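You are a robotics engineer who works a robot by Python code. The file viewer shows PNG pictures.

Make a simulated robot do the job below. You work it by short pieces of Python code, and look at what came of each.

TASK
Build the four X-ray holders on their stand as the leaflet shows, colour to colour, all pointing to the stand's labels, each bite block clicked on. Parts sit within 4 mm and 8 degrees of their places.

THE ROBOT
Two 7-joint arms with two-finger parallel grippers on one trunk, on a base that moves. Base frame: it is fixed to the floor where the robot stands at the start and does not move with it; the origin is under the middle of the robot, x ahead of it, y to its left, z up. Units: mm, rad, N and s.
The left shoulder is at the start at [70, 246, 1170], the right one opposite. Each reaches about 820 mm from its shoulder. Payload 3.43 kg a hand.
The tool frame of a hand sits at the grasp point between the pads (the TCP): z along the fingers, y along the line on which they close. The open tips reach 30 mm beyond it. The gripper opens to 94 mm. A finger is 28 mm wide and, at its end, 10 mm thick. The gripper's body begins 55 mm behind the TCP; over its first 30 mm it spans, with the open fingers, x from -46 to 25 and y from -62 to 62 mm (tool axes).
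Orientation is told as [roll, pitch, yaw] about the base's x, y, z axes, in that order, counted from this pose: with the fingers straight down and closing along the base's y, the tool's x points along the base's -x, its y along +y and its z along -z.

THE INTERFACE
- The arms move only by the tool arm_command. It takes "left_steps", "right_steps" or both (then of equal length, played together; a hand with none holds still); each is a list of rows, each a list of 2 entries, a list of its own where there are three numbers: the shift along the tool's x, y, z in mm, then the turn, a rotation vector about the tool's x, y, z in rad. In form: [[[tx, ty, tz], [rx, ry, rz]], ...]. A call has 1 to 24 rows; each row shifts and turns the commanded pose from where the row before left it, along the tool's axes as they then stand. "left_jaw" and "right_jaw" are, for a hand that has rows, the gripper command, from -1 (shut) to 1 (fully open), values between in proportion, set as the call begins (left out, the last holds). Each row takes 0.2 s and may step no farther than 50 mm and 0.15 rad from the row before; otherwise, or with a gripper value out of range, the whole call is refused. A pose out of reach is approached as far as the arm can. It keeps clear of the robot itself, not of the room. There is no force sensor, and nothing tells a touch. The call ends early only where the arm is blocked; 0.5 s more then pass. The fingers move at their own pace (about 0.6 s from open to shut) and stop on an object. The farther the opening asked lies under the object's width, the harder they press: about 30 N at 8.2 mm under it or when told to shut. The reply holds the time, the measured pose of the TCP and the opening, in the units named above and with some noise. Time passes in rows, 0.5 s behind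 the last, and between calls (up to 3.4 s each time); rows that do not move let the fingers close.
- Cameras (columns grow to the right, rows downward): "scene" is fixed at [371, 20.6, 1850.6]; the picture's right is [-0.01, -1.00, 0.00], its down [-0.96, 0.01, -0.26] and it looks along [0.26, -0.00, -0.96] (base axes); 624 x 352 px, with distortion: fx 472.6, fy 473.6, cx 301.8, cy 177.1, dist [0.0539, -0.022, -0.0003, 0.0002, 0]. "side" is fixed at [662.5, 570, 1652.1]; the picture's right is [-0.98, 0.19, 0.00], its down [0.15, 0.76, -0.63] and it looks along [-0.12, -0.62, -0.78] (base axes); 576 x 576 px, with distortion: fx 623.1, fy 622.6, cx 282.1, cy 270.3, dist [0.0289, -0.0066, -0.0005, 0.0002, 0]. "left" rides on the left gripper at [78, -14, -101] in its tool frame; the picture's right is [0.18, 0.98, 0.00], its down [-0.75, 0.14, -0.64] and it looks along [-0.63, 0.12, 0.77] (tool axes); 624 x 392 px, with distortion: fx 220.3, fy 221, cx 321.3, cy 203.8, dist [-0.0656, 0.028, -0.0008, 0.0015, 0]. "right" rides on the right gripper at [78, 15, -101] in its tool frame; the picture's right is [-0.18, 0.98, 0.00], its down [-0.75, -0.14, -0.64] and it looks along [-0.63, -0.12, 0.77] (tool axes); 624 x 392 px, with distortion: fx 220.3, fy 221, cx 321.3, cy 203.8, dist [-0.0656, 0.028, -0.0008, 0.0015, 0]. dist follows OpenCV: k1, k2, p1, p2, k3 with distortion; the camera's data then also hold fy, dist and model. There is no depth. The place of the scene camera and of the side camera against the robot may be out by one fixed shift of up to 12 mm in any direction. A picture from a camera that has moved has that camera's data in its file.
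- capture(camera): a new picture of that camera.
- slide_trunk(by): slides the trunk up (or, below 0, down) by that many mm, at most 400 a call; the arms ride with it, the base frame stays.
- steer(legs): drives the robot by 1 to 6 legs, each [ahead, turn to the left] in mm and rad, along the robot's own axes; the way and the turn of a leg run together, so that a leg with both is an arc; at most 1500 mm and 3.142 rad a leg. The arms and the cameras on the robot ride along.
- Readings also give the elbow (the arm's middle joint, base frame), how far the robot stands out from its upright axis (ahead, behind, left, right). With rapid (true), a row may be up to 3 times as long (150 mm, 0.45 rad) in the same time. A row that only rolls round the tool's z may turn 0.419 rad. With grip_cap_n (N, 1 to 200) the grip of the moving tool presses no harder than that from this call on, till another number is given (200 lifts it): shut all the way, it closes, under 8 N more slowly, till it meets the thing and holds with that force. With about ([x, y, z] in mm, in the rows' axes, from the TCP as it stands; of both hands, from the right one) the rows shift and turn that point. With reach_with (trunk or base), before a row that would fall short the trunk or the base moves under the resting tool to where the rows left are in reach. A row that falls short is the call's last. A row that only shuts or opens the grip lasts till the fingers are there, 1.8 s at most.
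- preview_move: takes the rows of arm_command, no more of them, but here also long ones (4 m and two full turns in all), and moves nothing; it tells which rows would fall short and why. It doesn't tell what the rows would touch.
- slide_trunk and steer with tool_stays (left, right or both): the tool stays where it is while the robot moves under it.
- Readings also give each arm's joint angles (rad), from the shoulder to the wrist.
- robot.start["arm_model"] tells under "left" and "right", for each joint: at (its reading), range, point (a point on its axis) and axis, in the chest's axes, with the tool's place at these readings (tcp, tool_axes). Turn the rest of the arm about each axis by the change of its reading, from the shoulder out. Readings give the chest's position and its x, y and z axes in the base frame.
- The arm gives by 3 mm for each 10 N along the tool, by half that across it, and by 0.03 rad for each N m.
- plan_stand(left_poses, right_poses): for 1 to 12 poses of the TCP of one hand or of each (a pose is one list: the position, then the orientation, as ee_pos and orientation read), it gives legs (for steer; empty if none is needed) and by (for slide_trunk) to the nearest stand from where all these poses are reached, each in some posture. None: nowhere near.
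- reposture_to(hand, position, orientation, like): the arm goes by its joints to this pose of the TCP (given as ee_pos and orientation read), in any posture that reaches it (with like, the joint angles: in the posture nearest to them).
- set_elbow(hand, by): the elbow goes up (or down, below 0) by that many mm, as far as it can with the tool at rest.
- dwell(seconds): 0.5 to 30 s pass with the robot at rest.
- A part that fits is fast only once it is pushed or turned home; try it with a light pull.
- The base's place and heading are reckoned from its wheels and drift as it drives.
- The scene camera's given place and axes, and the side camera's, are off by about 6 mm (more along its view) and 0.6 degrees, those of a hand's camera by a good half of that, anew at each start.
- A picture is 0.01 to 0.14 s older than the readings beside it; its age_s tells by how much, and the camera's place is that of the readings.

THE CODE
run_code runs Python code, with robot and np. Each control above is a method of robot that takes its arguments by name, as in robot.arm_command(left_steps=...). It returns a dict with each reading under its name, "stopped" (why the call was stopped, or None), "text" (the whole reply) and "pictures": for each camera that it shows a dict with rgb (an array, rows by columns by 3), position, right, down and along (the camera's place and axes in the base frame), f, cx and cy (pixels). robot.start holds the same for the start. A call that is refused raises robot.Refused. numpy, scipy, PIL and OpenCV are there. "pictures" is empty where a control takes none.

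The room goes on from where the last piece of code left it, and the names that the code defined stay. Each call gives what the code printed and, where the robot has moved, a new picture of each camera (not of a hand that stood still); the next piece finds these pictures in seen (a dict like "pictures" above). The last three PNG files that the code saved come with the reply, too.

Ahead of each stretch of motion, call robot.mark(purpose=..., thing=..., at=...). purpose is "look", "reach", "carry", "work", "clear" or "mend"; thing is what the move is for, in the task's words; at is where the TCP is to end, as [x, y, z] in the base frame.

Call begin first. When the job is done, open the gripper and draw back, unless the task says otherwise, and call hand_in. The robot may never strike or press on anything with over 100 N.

Request:
begin()

```text
The code runs in /workdir/runs/start0.
clock: 0.0
left_ee_pos: [452.8, 152.3, 1139.9]
left_orientation: [-0.002, 0.001, -0.001]
left_width: 93.8
left_joint angles: [2.747, 0.436, 0.625, 1.845, -0.173, -1.494, 1.15]
left_elbow: [196.9, 352.1, 1409.3]
right_ee_pos: [358.1, -228.0, 1166.5]
right_orientation: [0.002, -0.002, 0.002]
right_width: 93.8
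right_joint angles: [2.929, 0.977, 0.721, 2.182, -0.237, -1.899, 1.499]
right_elbow: [129.6, -473.9, 1339.3]
trunk travel left (down, up): [-750.0, 90.0]
robot x, y, heading: [3.1, 2.0, -0.0]
stands out: [511.0, 272.0, 428.0, 553.0]
chest position: [0.2, -0.4, 1169.5]
chest axes: [[1.0, 0.0, -0.0001], [0.0, 1.0, 0.0001], [0.0001, -0.0001, 1.0]]
at 0 s; pictures: scene, right, left, side
```

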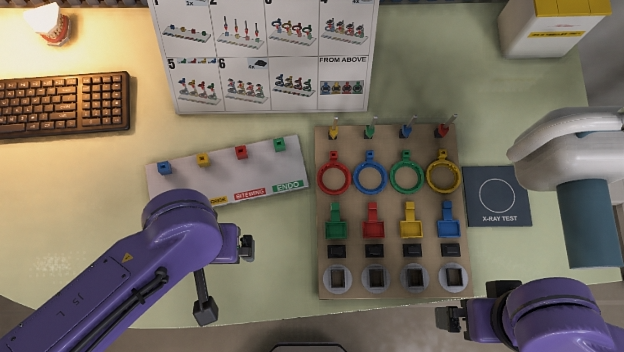

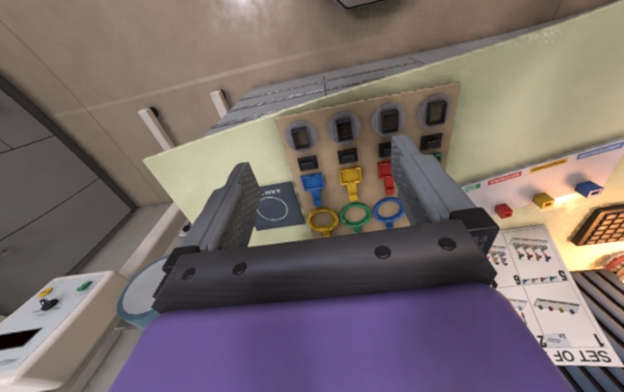

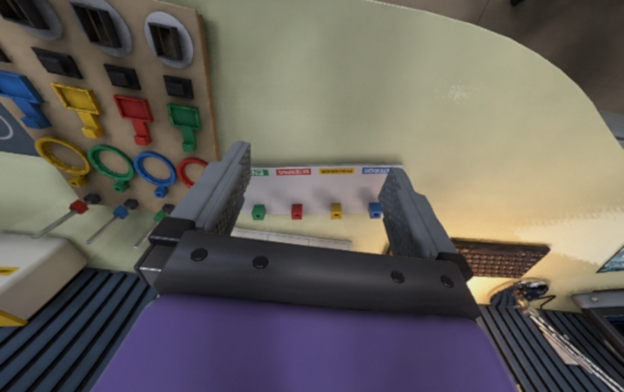

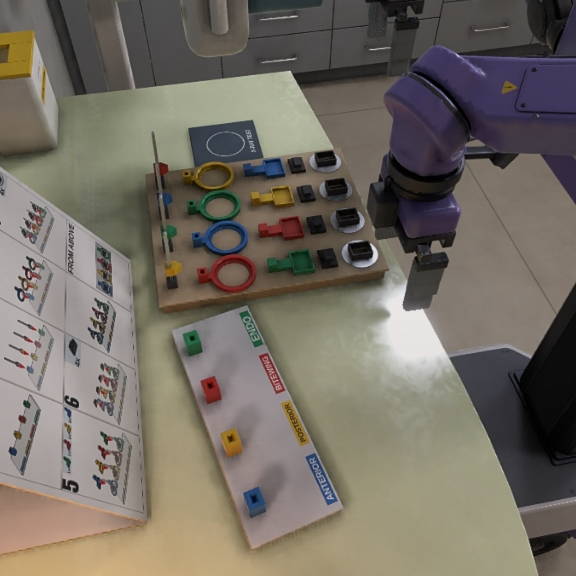

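```python
import cv2, json
from PIL import Image
print(robot.start.keys())
P=robot.start['pictures']
for k,v in P.items():
    print(k,{a:b for a,b in v.items() if a!='rgb'}, v['rgb'].shape)
def crop(img,x0,y0,x1,y1,s,name):
    c=img[y0:y1,x0:x1]
    c=cv2.resize(c,None,fx=s,fy=s,interpolation=cv2.INTER_CUBIC)
    Image.fromarray(c).save(name)
crop(P['scene']['rgb'],140,0,390,125,6,'a.png')
crop(P['scene']['rgb'],300,100,490,310,6,'b.png')
crop(P['side']['rgb'],0,130,150,540,3,'c.png')
print(robot.start['arm_model'])
print(robot.start['text'])
```

```text
dict_keys(['stopped', 'text', 'clock', 'left_ee_pos', 'left_orientation', 'left_width', 'left_joint angles', 'left_elbow', 'right_ee_pos', 'right_orientation', 'right_width', 'right_joint angles', 'right_elbow', 'trunk travel left (down, up)', 'robot x, y, heading', 'stands out', 'chest position', 'chest axes', 'pictures', 'arm_model'])
scene {'position': array([ 371. ,   20.6, 1850.6]), 'right': array([-0.009, -1.   ,  0.   ]), 'down': array([-0.9645,  0.0087, -0.2639]), 'along': array([ 0.2639, -0.0024, -0.9646]), 'f': 472.6, 'cx': 301.8, 'cy': 177.1, 'fy': 473.6, 'dist': array([ 0.0539, -0.022 , -0.0003,  0.0002,  0.    ]), 'model': 'radial', 'age_s': 0.096} (352, 624, 3)
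right {'position': array([ 280.3, -213.5, 1267.3]), 'right': array([0.182 , 0.9833, 0.0025]), 'down': array([ 0.7522, -0.1409,  0.6437]), 'along': array([ 0.6333, -0.1152, -0.7653]), 'f': 220.3, 'cx': 321.3, 'cy': 203.8, 'fy': 221.0, 'dist': array([-0.0656,  0.028 , -0.0008,  0.0015,  0.    ]), 'model': 'radial', 'age_s': 0.041} (392, 624, 3)
left {'position': array([ 377.3,  137.9, 1242.3]), 'right': array([-1.836e-01,  9.831e-01, -9.000e-04]), 'down': array([0.7537, 0.1413, 0.6419]), 'along': array([ 0.6311,  0.1172, -0.7668]), 'f': 220.3, 'cx': 321.3, 'cy': 203.8, 'fy': 221.0, 'dist': array([-0.0656,  0.028 , -0.0008,  0.0015,  0.    ]), 'model': 'radial', 'age_s': 0.043} (392, 624, 3)
side {'position': array([ 662.5,  570. , 1652.1]), 'right': array([-0.9815,  0.1912,  0.    ]), 'down': array([ 0.1484,  0.7618, -0.6306]), 'along': array([-0.1206, -0.619 , -0.7761]), 'f': 623.1, 'cx': 282.1, 'cy': 270.3, 'fy': 622.6, 'dist': array([ 0.0289, -0.0066, -0.0005,  0.0002,  0.    ]), 'model': 'radial', 'age_s': 0.103} (576, 576, 3)
{'left': {'at': [2.74662, 0.43703, 0.62483, 1.84551, -0.17226, -1.494, 1.15052], 'range': [[-1.15192, 2.96706], [-0.40143, 2.56563], [-2.56563, 2.56563], [0.03491, 2.51327], [-2.86234, 2.86234], [-2.86234, 2.86234], [-3.00197, 3.00197]], 'point': [[69.9, 177.1, 0.1], [69.9, 246.3, 0.1], [100.1, 283.1, 72.7], [195.8, 353.2, 239.7], [289.4, 294.1, 230.1], [452.6, 152.0, 160.2], [452.6, 152.0, 105.2]], 'axis': [[0.0, -1.0, 0.0001], [-0.9231, 0.0, 0.3847], [-0.3485, -0.4233, -0.8363], [0.4079, 0.7348, -0.5419], [-0.7177, 0.6249, 0.3071], [-0.7907, -0.3534, 0.4999], [-0.0005, 0.0003, 1.0]], 'slides': [False, False, False, False, False, False, False], 'tcp': [452.7, 151.9, -29.8], 'tool_axes': [[-1.0, -0.0003, -0.0005], [-0.0003, 1.0, -0.0003], [0.0005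, -0.0003, -1.0]]}, 'right': {'at': [2.92814, 0.97686, 0.72047, 2.18219, -0.23702, -1.89822, 1.49959], 'range': [[-1.15192, 2.96706], [-0.40143, 2.56563], [-2.56563, 2.56563], [0.03491, 2.51327], [-2.86234, 2.86234], [-2.86234, 2.86234], [-3.00197, 3.00197]], 'point': [[69.9, -177.0, 0.1], [69.9, -246.2, 0.1], [80.2, -318.2, 47.6], [129.4, -475.2, 169.6], [214.0, -405.8, 188.6], [356.9, -228.8, 187.0], [357.0, -228.7, 132.0]], 'axis': [[0.0, -1.0, 0.0001], [0.9773, 0.0, -0.2118], [0.1186, -0.8287, 0.547], [-0.5129, 0.4206, 0.7483], [0.6282, 0.7781, -0.0068], [0.8649, -0.0597, -0.4984], [0.0021, 0.0012, -1.0]], 'slides': [False, False, False, False, False, False, False], 'tcp': [357.3, -228.6, -3.0], 'tool_axes': [[-1.0, -0.0016, -0.0021], [-0.0016, 1.0, 0.0012], [0.0021, 0.0012, -1.0]]}}
clock: 0.0
left_ee_pos: [452.8, 152.3, 1139.9]
left_orientation: [-0.002, 0.001, -0.001]
left_width: 93.8
left_joint angles: [2.747, 0.436, 0.625, 1.845, -0.173, -1.494, 1.15]
left_elbow: [196.9, 352.1, 1409.3]
right_ee_pos: [358.1, -228.0, 1166.5]
right_orientation: [0.002, -0.002, 0.002]
right_width: 93.8
right_joint angles: [2.929, 0.977, 0.721, 2.182, -0.237, -1.899, 1.499]
right_elbow: [129.6, -473.9, 1339.3]
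trunk travel left (down, up): [-750.0, 90.0]
robot x, y, heading: [3.1, 2.0, -0.0]
stands out: [511.0, 272.0, 428.0, 553.0]
chest position: [0.2, -0.4, 1169.5]
chest axes: [[1.0, 0.0, -0.0001], [0.0, 1.0, 0.0001], [0.0001, -0.0001, 1.0]]
at 0 s; pictures: a.png, b.png, c.png
```

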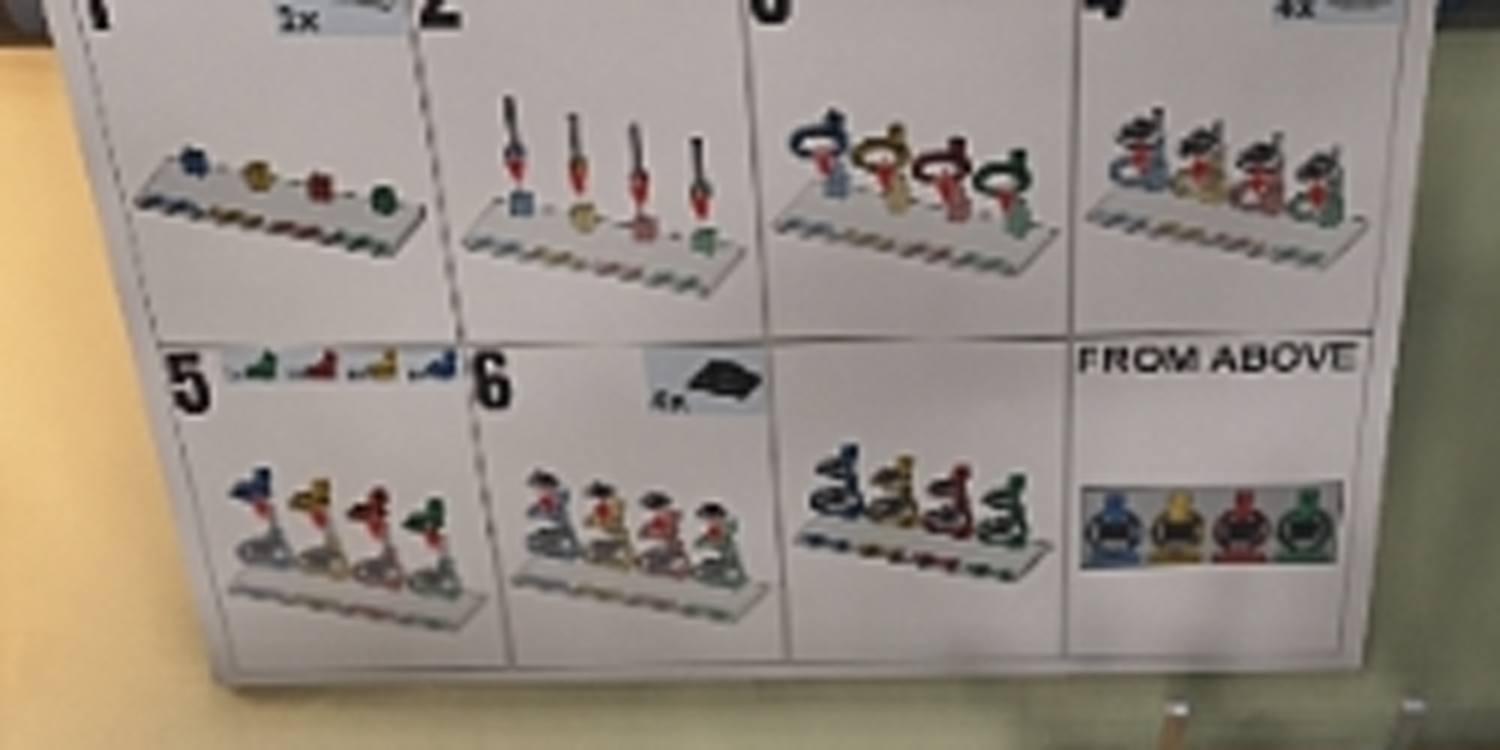

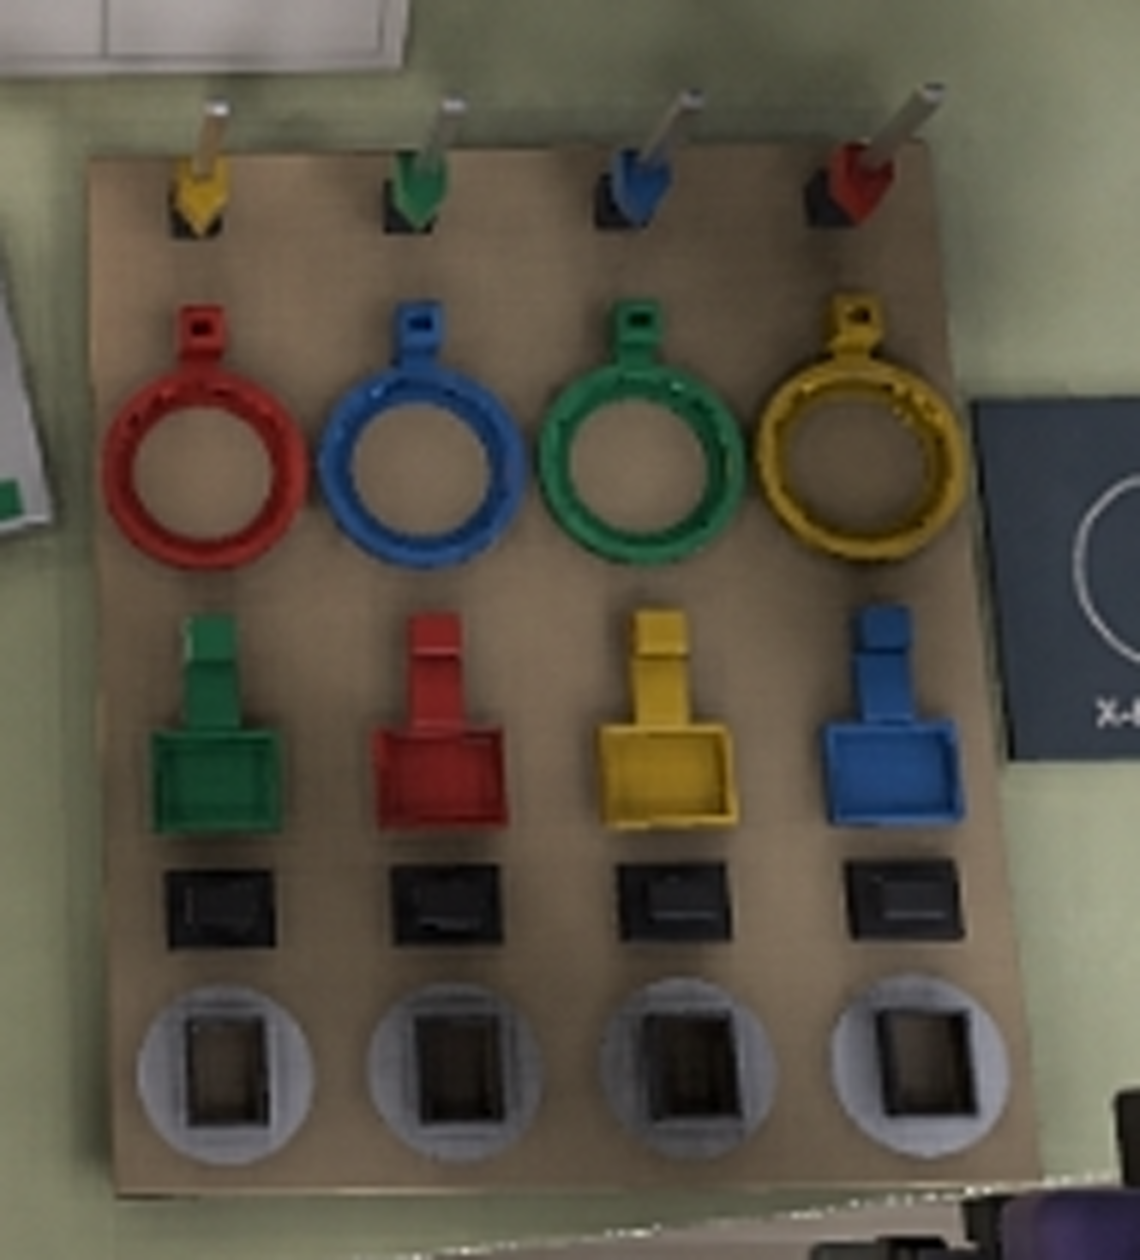

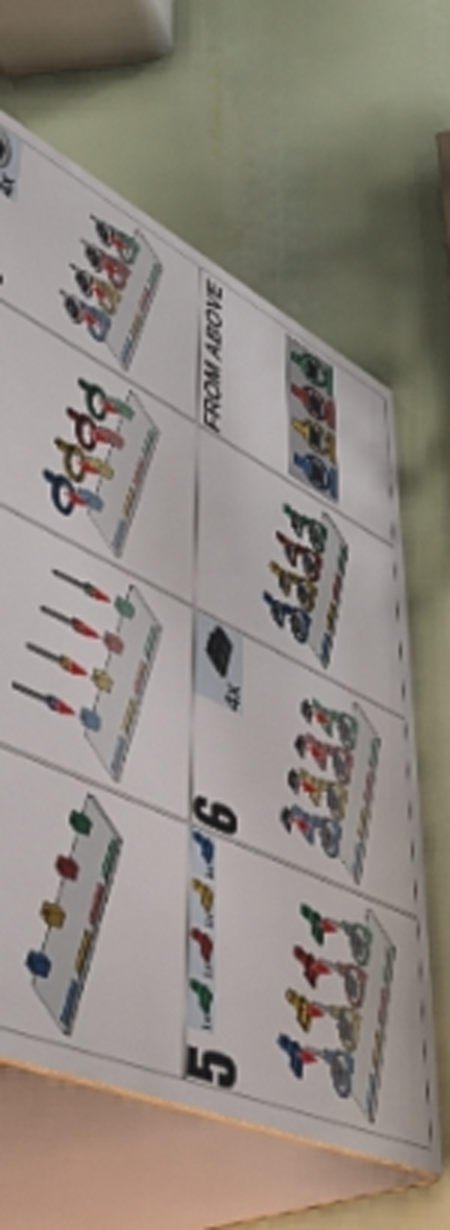

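```python
def cap(cam,n=1):
    ims=[];pic=None
    for i in range(n):
        r=robot.capture(camera=cam)
        pic=r['pictures'][cam]; ims.append(pic['rgb'].astype(np.float32))
    pic=dict(pic); pic['rgb']=np.clip(np.mean(ims,0)+0.5,0,255).astype(np.uint8)
    return pic
import time
t=time.time()
S0={c:cap(c,8) for c in ['scene','side','left','right']}
print(time.time()-t)
def crop(img,x0,y0,x1,y1,s,name,gamma=1.0,rot=0):
    c=img[max(y0,0):y1,max(x0,0):x1]
    c=cv2.resize(c,None,fx=s,fy=s,interpolation=cv2.INTER_LANCZOS4)
    if gamma!=1: c=(255*(c/255.)**gamma).astype(np.uint8)
    if rot: c=np.ascontiguousarray(np.rot90(c,rot))
    Image.fromarray(c).save(name)
crop(S0['side']['rgb'],135,120,395,320,6,'a.png',0.75)
crop(S0['left']['rgb'],0,0,230,260,5,'b.png',0.75)
crop(S0['right']['rgb'],470,210,624,380,7,'c.png',0.9,2)
print(robot.capture(camera='scene')['clock'])
```

```text
21.9198579788208
Traceback (most recent call last):
  File "code2", line 22, in <module>
    print(robot.capture(camera='scene')['clock'])
          ~~~~~~~~~~~~~~~~~~~~~~~~~~~~~^^^^^^^^^
KeyError: 'clock'
at 0 s; pictures: a.png, b.png, c.png
```

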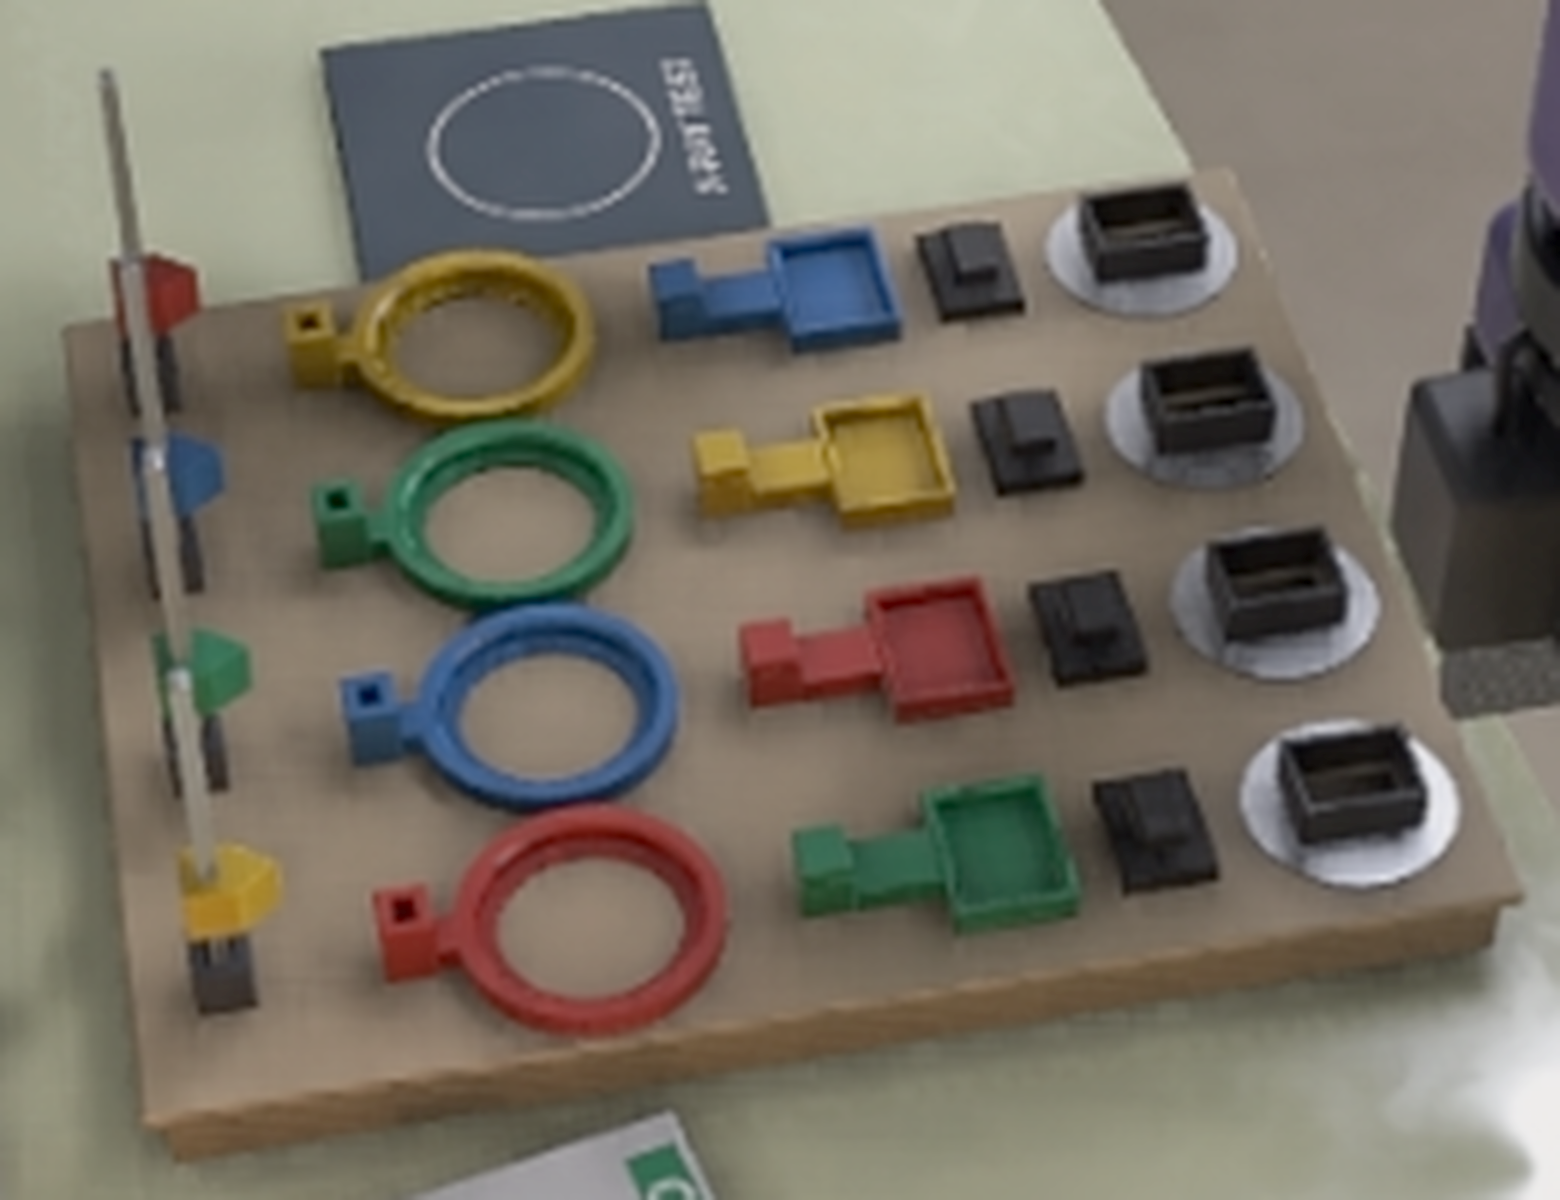

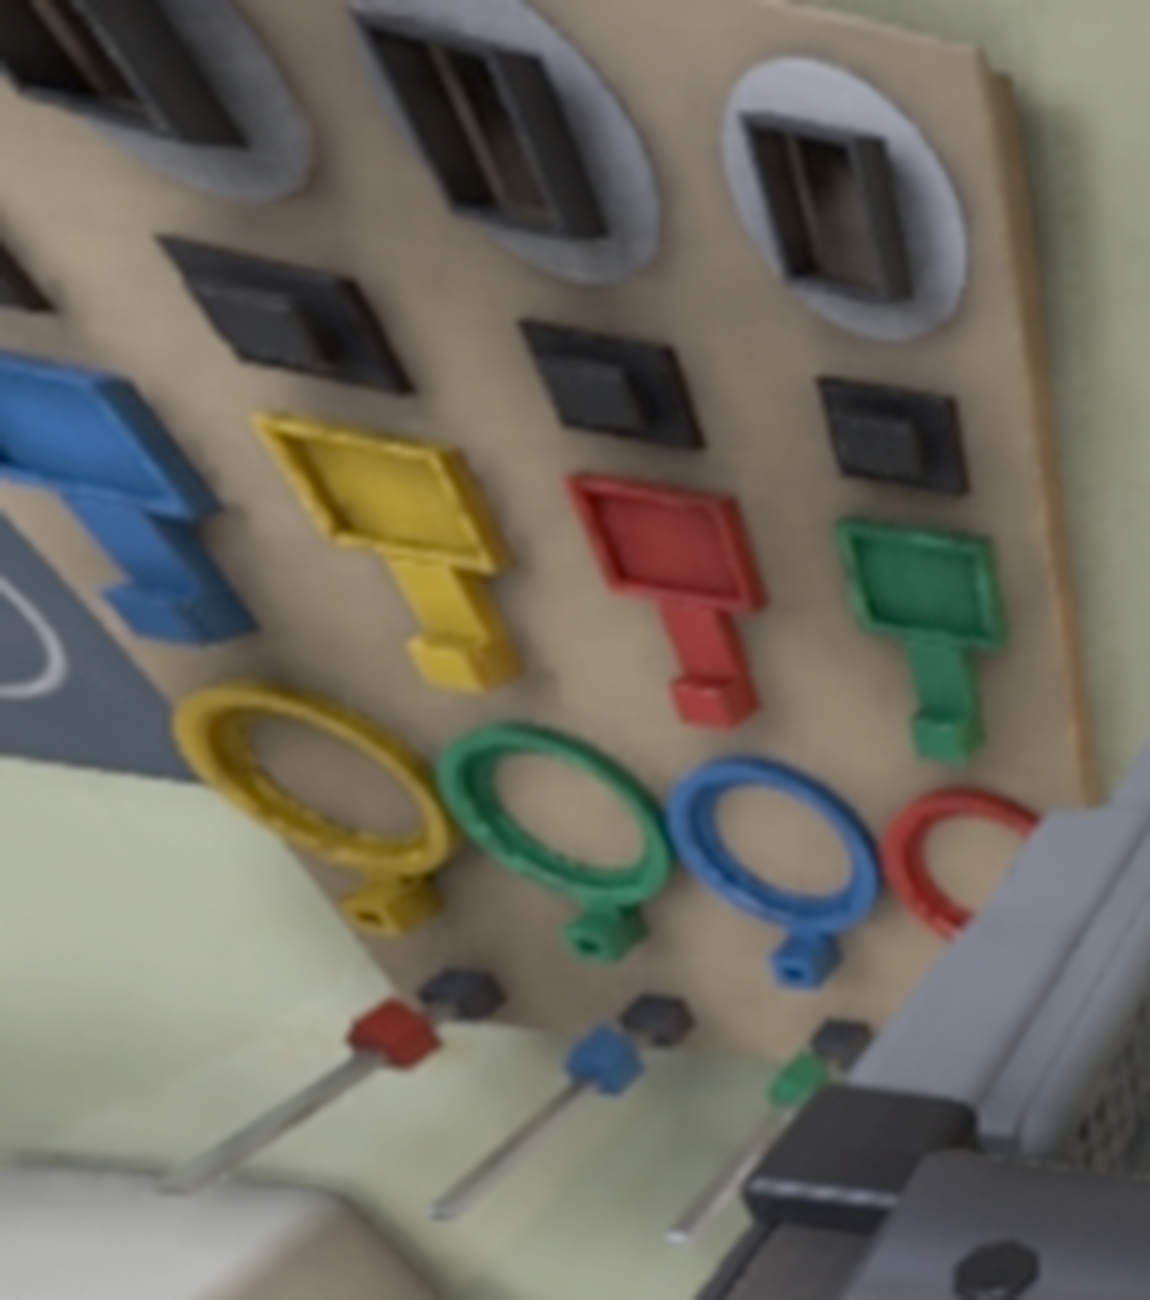

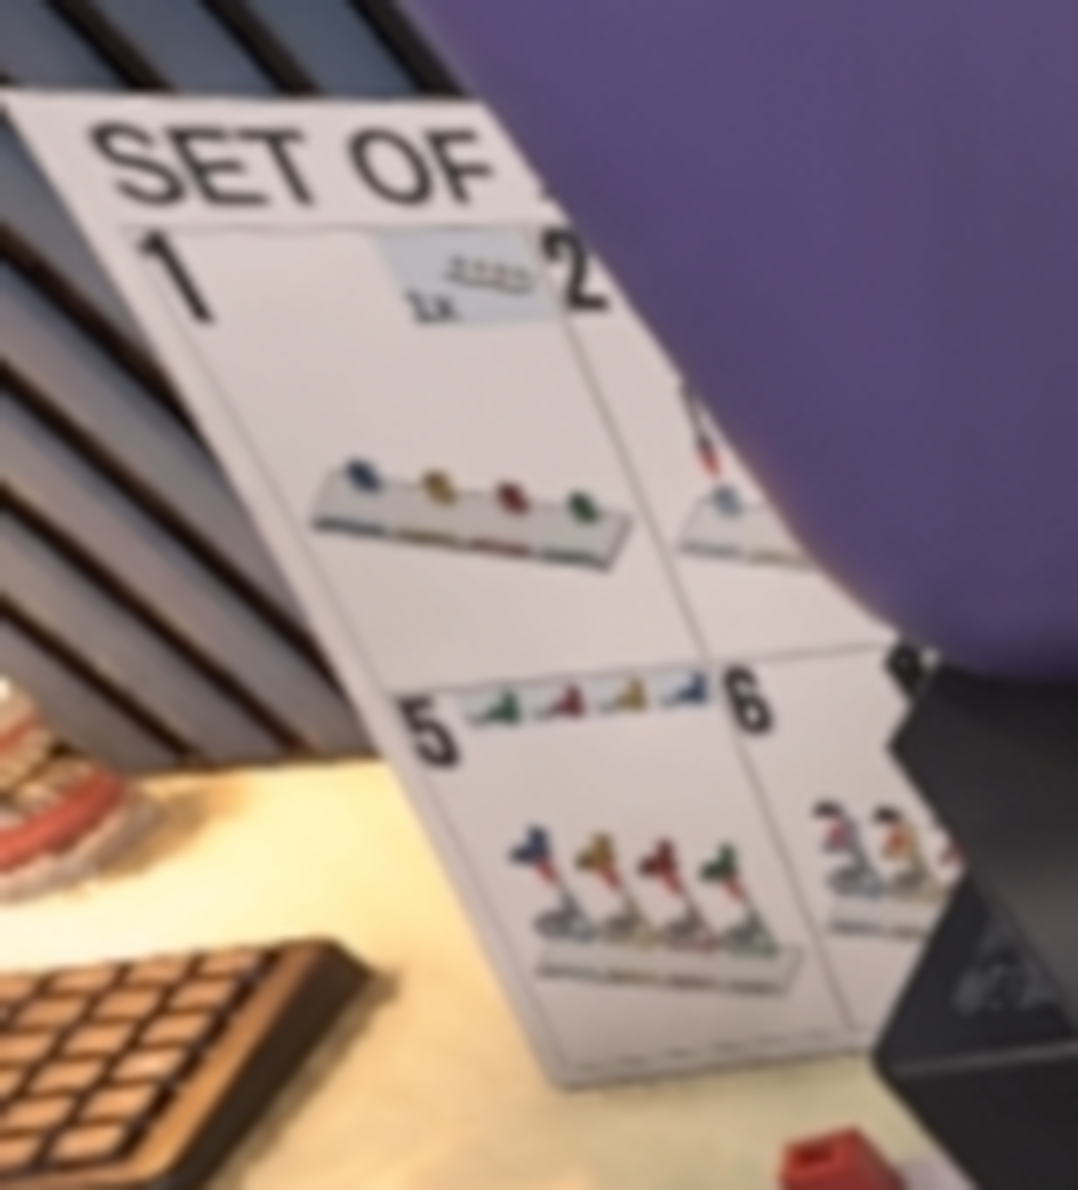

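```python
S0['scene']=cap('scene',16)
crop(S0['scene']['rgb'],265,0,385,115,12,'a.png',0.9)
crop(S0['scene']['rgb'],160,0,280,115,12,'b.png',0.9)
crop(S0['side']['rgb'],160,295,360,560,5,'c.png',0.8)
```

```text
at 0 s; pictures: a.png, b.png, c.png
```

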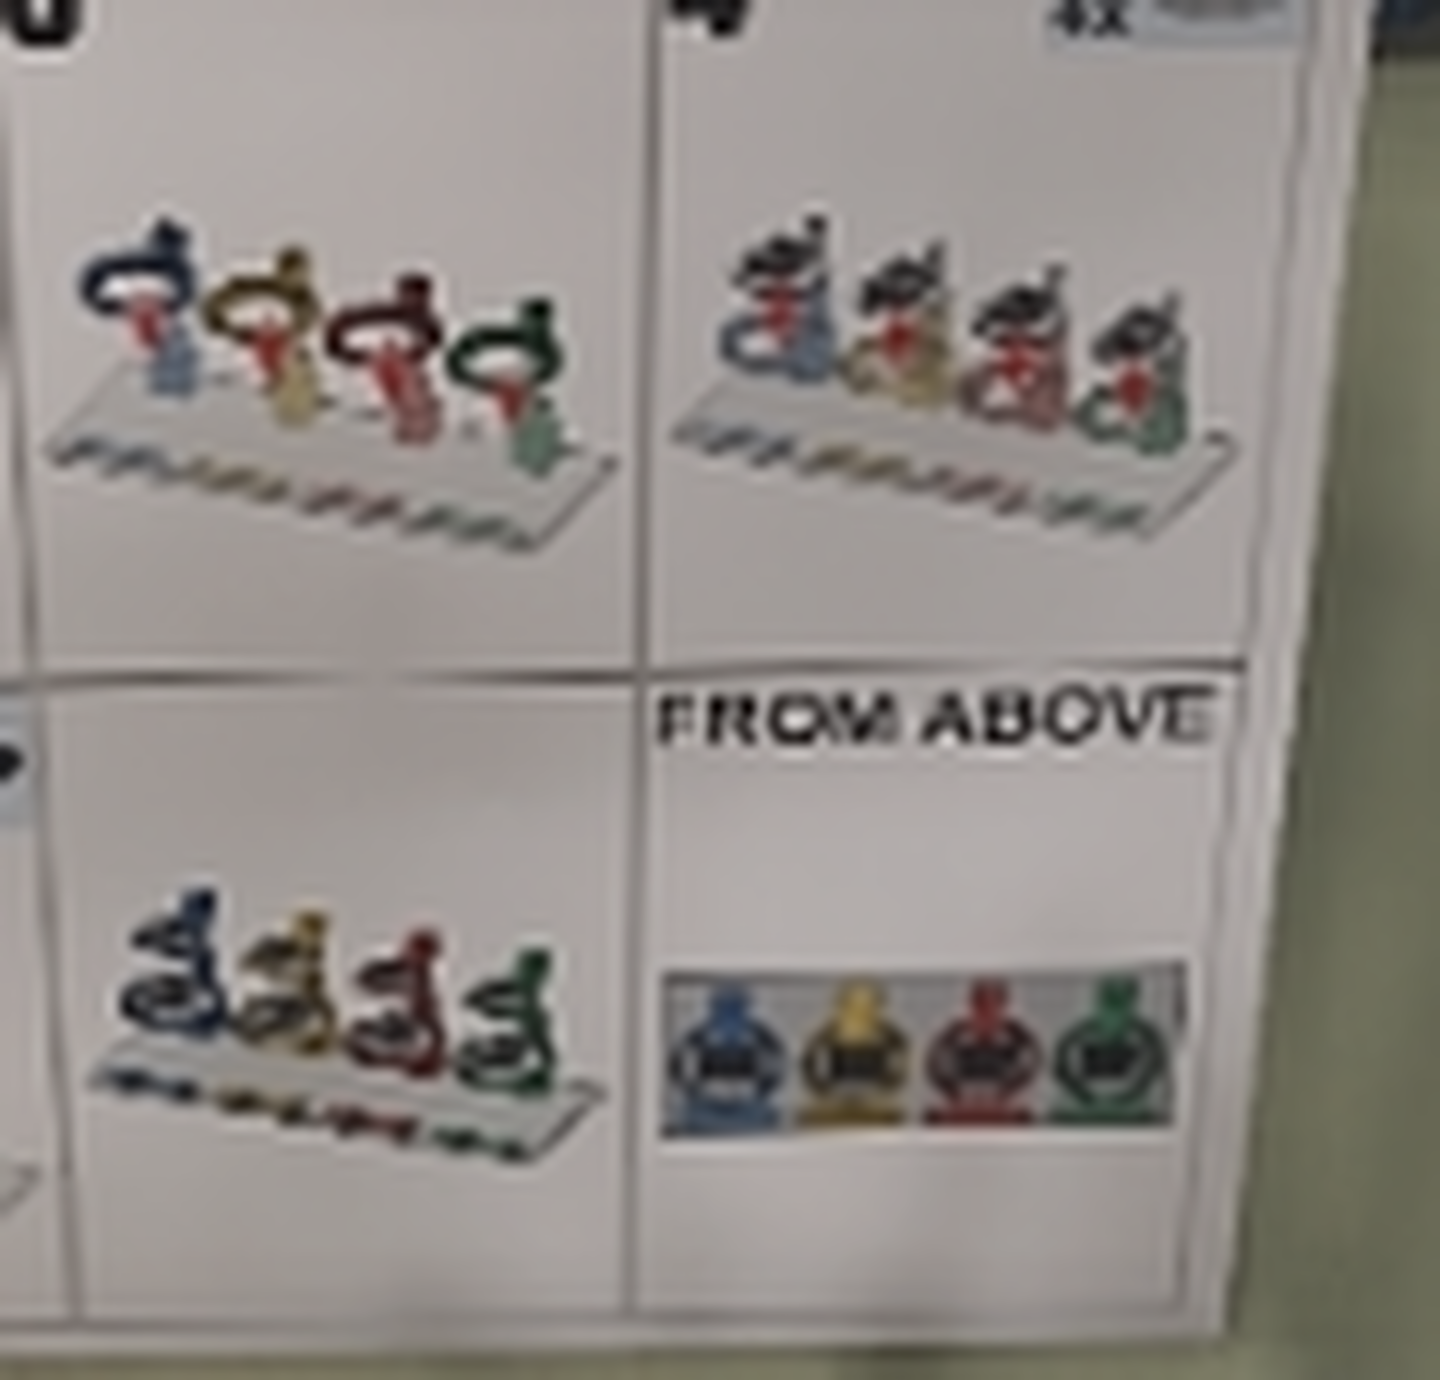

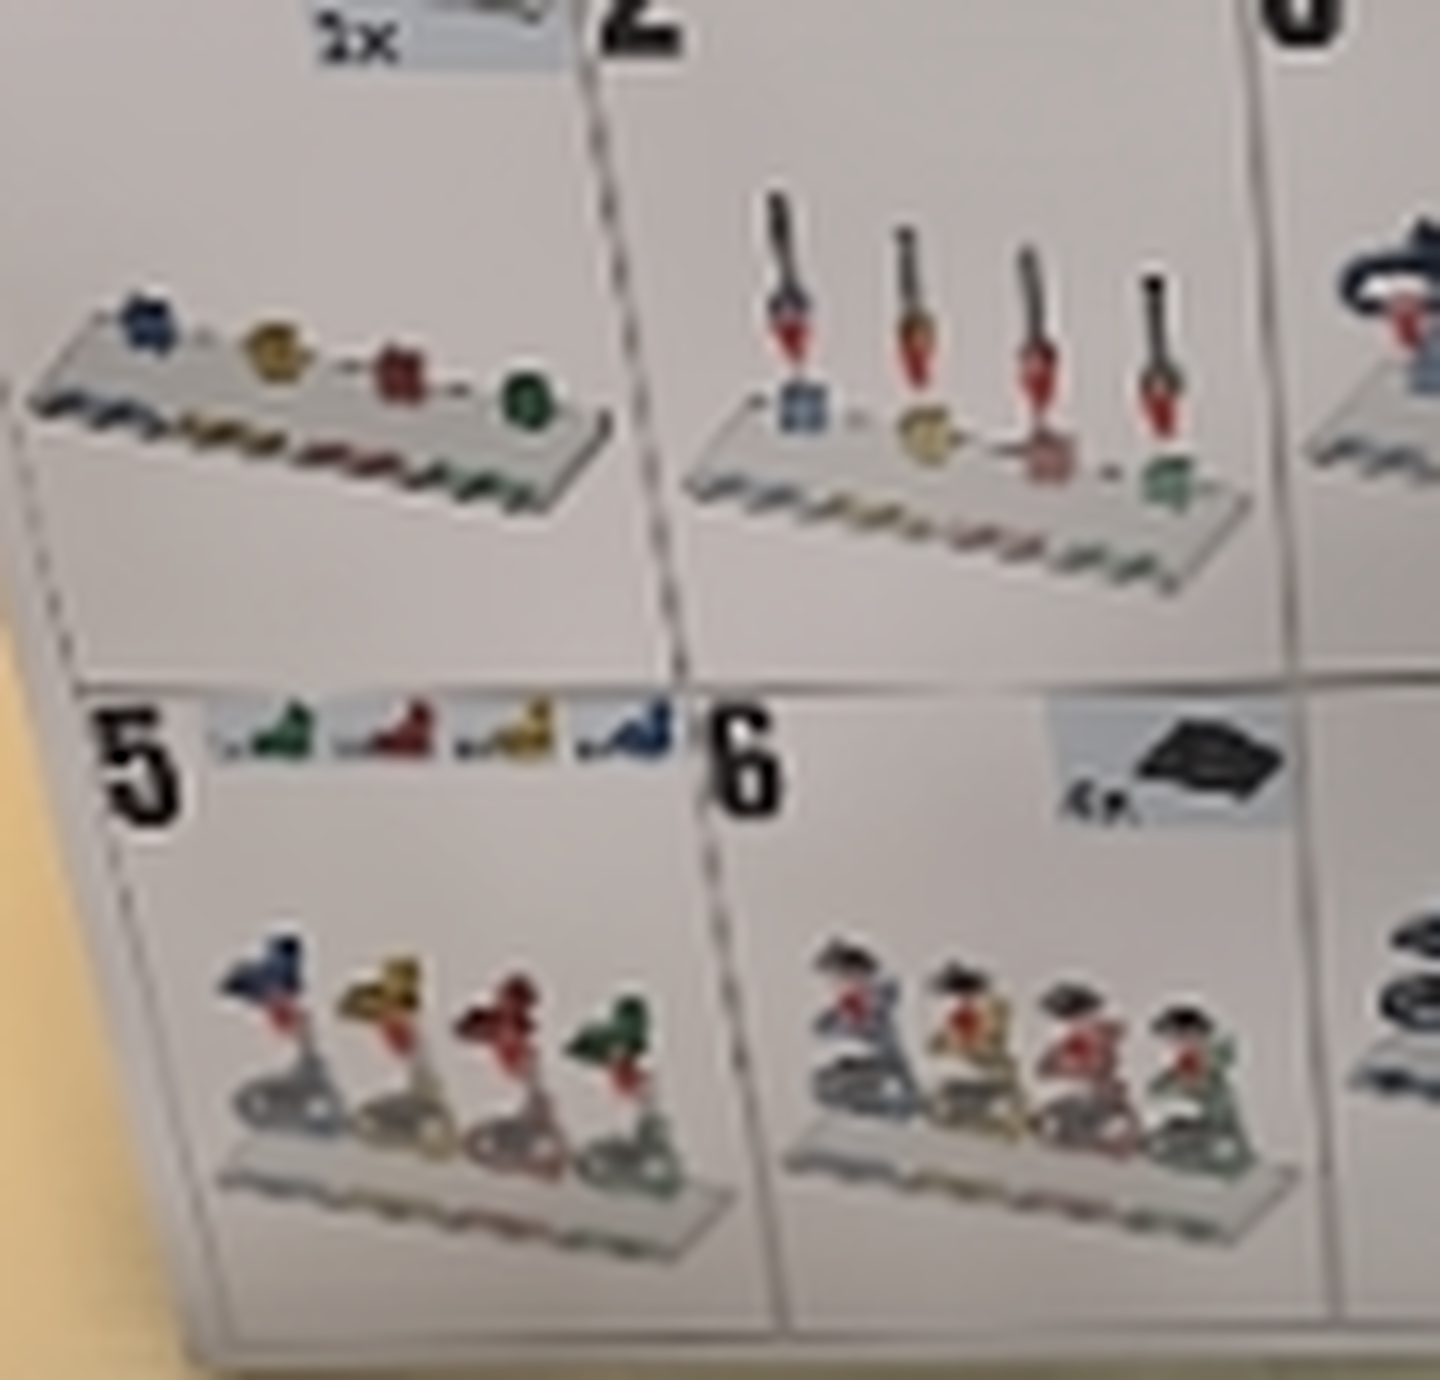

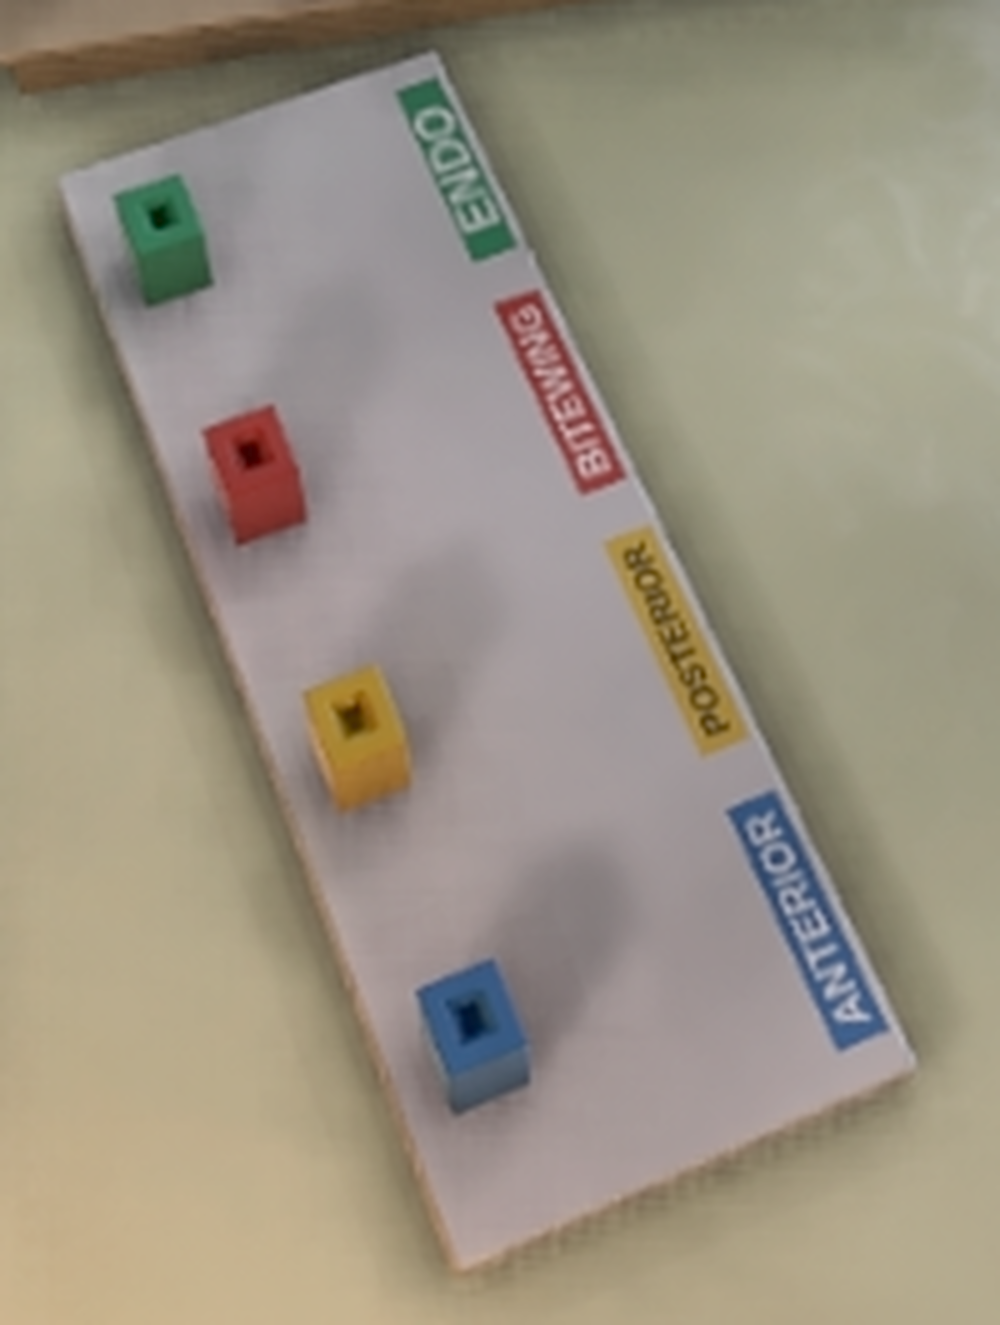

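```python
from scipy.spatial.transform import Rotation as Rot
from scipy.optimize import least_squares
def camR(p):
    R=np.array([p['right'],p['down'],p['along']],float).T
    U,_,Vt=np.linalg.svd(R); return U@Vt
def Kof(p): return np.array([[p['f'],0,p['cx']],[0,p['fy'],p['cy']],[0,0,1.]])
def proj(p,X):
    X=np.atleast_2d(np.array(X,float)); Y=(X-p['position'])@camR(p)
    x=Y[:,0]/Y[:,2]; y=Y[:,1]/Y[:,2]; k1,k2,p1,p2,k3=p['dist']; r2=x*x+y*y
    d=1+k1*r2+k2*r2*r2+k3*r2**3
    xd=x*d+2*p1*x*y+p2*(r2+2*x*x); yd=y*d+p1*(r2+2*y*y)+2*p2*x*y
    return np.stack([p['f']*xd+p['cx'],p['fy']*yd+p['cy']],1)
def ray(p,uv):
    n=cv2.undistortPointsIter(np.array(uv,float).reshape(-1,1,2),Kof(p),np.array(p['dist'],float),None,None,(3,100,1e-10)).reshape(-1,2)
    d=np.c_[n,np.ones(len(n))]@camR(p).T
    return d/np.linalg.norm(d,axis=1,keepdims=True)
def onz(p,uv,z):
    d=ray(p,uv); return p['position']+d*((z-p['position'][2])/d[:,2])[:,None]
def tri(obs):
    A=np.zeros((3,3));b=np.zeros(3)
    for p,uv in obs:
        d=ray(p,uv)[0]; M=np.eye(3)-np.outer(d,d); A+=M; b+=M@p['position']
    X=np.linalg.solve(A,b)
    return X,[np.round(proj(p,X)[0]-uv,2) for p,uv in obs]
def un(x0,y0,s,uv): return (np.array(uv,float)+0.5)/s-0.5+[x0,y0]
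np.set_printoptions(precision=2,suppress=True,linewidth=160)
sd=lambda uv:un(135,120,6,uv); sc=lambda uv:un(300,100,6,uv)
pairs={'ringY':((311,320),(858,315)),'ringG':((337,497),(639,319)),'ringB':((369,694),(420,323)),'ringR':((404,908),(201,327)),
'rodR':((106,73),(933,94)),'rodB':((125,262),(692,98)),'rodG':((154,458),(453,103)),'rodY':((178,678),(217,106)),
'c1':((66,327),(928,140)),'c2':((146,1120),(89,157)),'c3':((1522,895),(113,1195)),'c4':((1230,170),(1043,1185))}
for k,(a,b) in pairs.items():
    print(k,*tri([(S0['side'],sd(a)),(S0['scene'],sc(b))]))
crop(S0['scene']['rgb'],135,125,320,215,8,'a.png',0.9)
crop(S0['left']['rgb'],235,150,415,245,8,'b.png',0.8)
crop(S0['right']['rgb'],265,70,624,250,4,'c.png',0.8)
```

```text
ringY [ 674.23 -272.83  911.17] [array([-2.7 , -1.16]), array([-0.91,  2.29])]
ringG [ 673.87 -197.46  911.55] [array([-2.59, -1.06]), array([-0.82,  2.1 ])]
ringB [ 673.16 -121.66  911.21] [array([-2.81, -1.09]), array([-0.84,  2.15])]
ringR [672.23 -45.56 911.92] [array([-2.95, -1.08]), array([-0.84,  2.14])]
rodR [ 717.16 -273.07 1006.81] [array([-2.27, -1.09]), array([-0.75,  1.99])]
rodB [ 717.56 -197.56 1004.68] [array([-2.46, -1.11]), array([-0.75,  2.04])]
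rodG [ 715.5  -121.04 1006.96] [array([-2.8 , -1.19]), array([-0.78,  2.2 ])]
rodY [ 715.24  -45.94 1007.08] [array([-2.96, -1.19]), array([-0.77,  2.19])]
c1 [ 747.41 -310.71  887.66] [array([-2.82, -1.28]), array([-0.93,  2.39])]
c2 [743.92  -8.36 889.44] [array([-3.23, -1.19]), array([-0.82,  2.23])]
c3 [382.92 -10.22 890.83] [array([-2.51, -0.63]), array([-0.94,  1.89])]
c4 [ 384.41 -313.78  886.63] [array([-2.24, -0.68]), array([-0.88,  2.09])]
at 0 s; pictures: a.png, b.png, c.png
```

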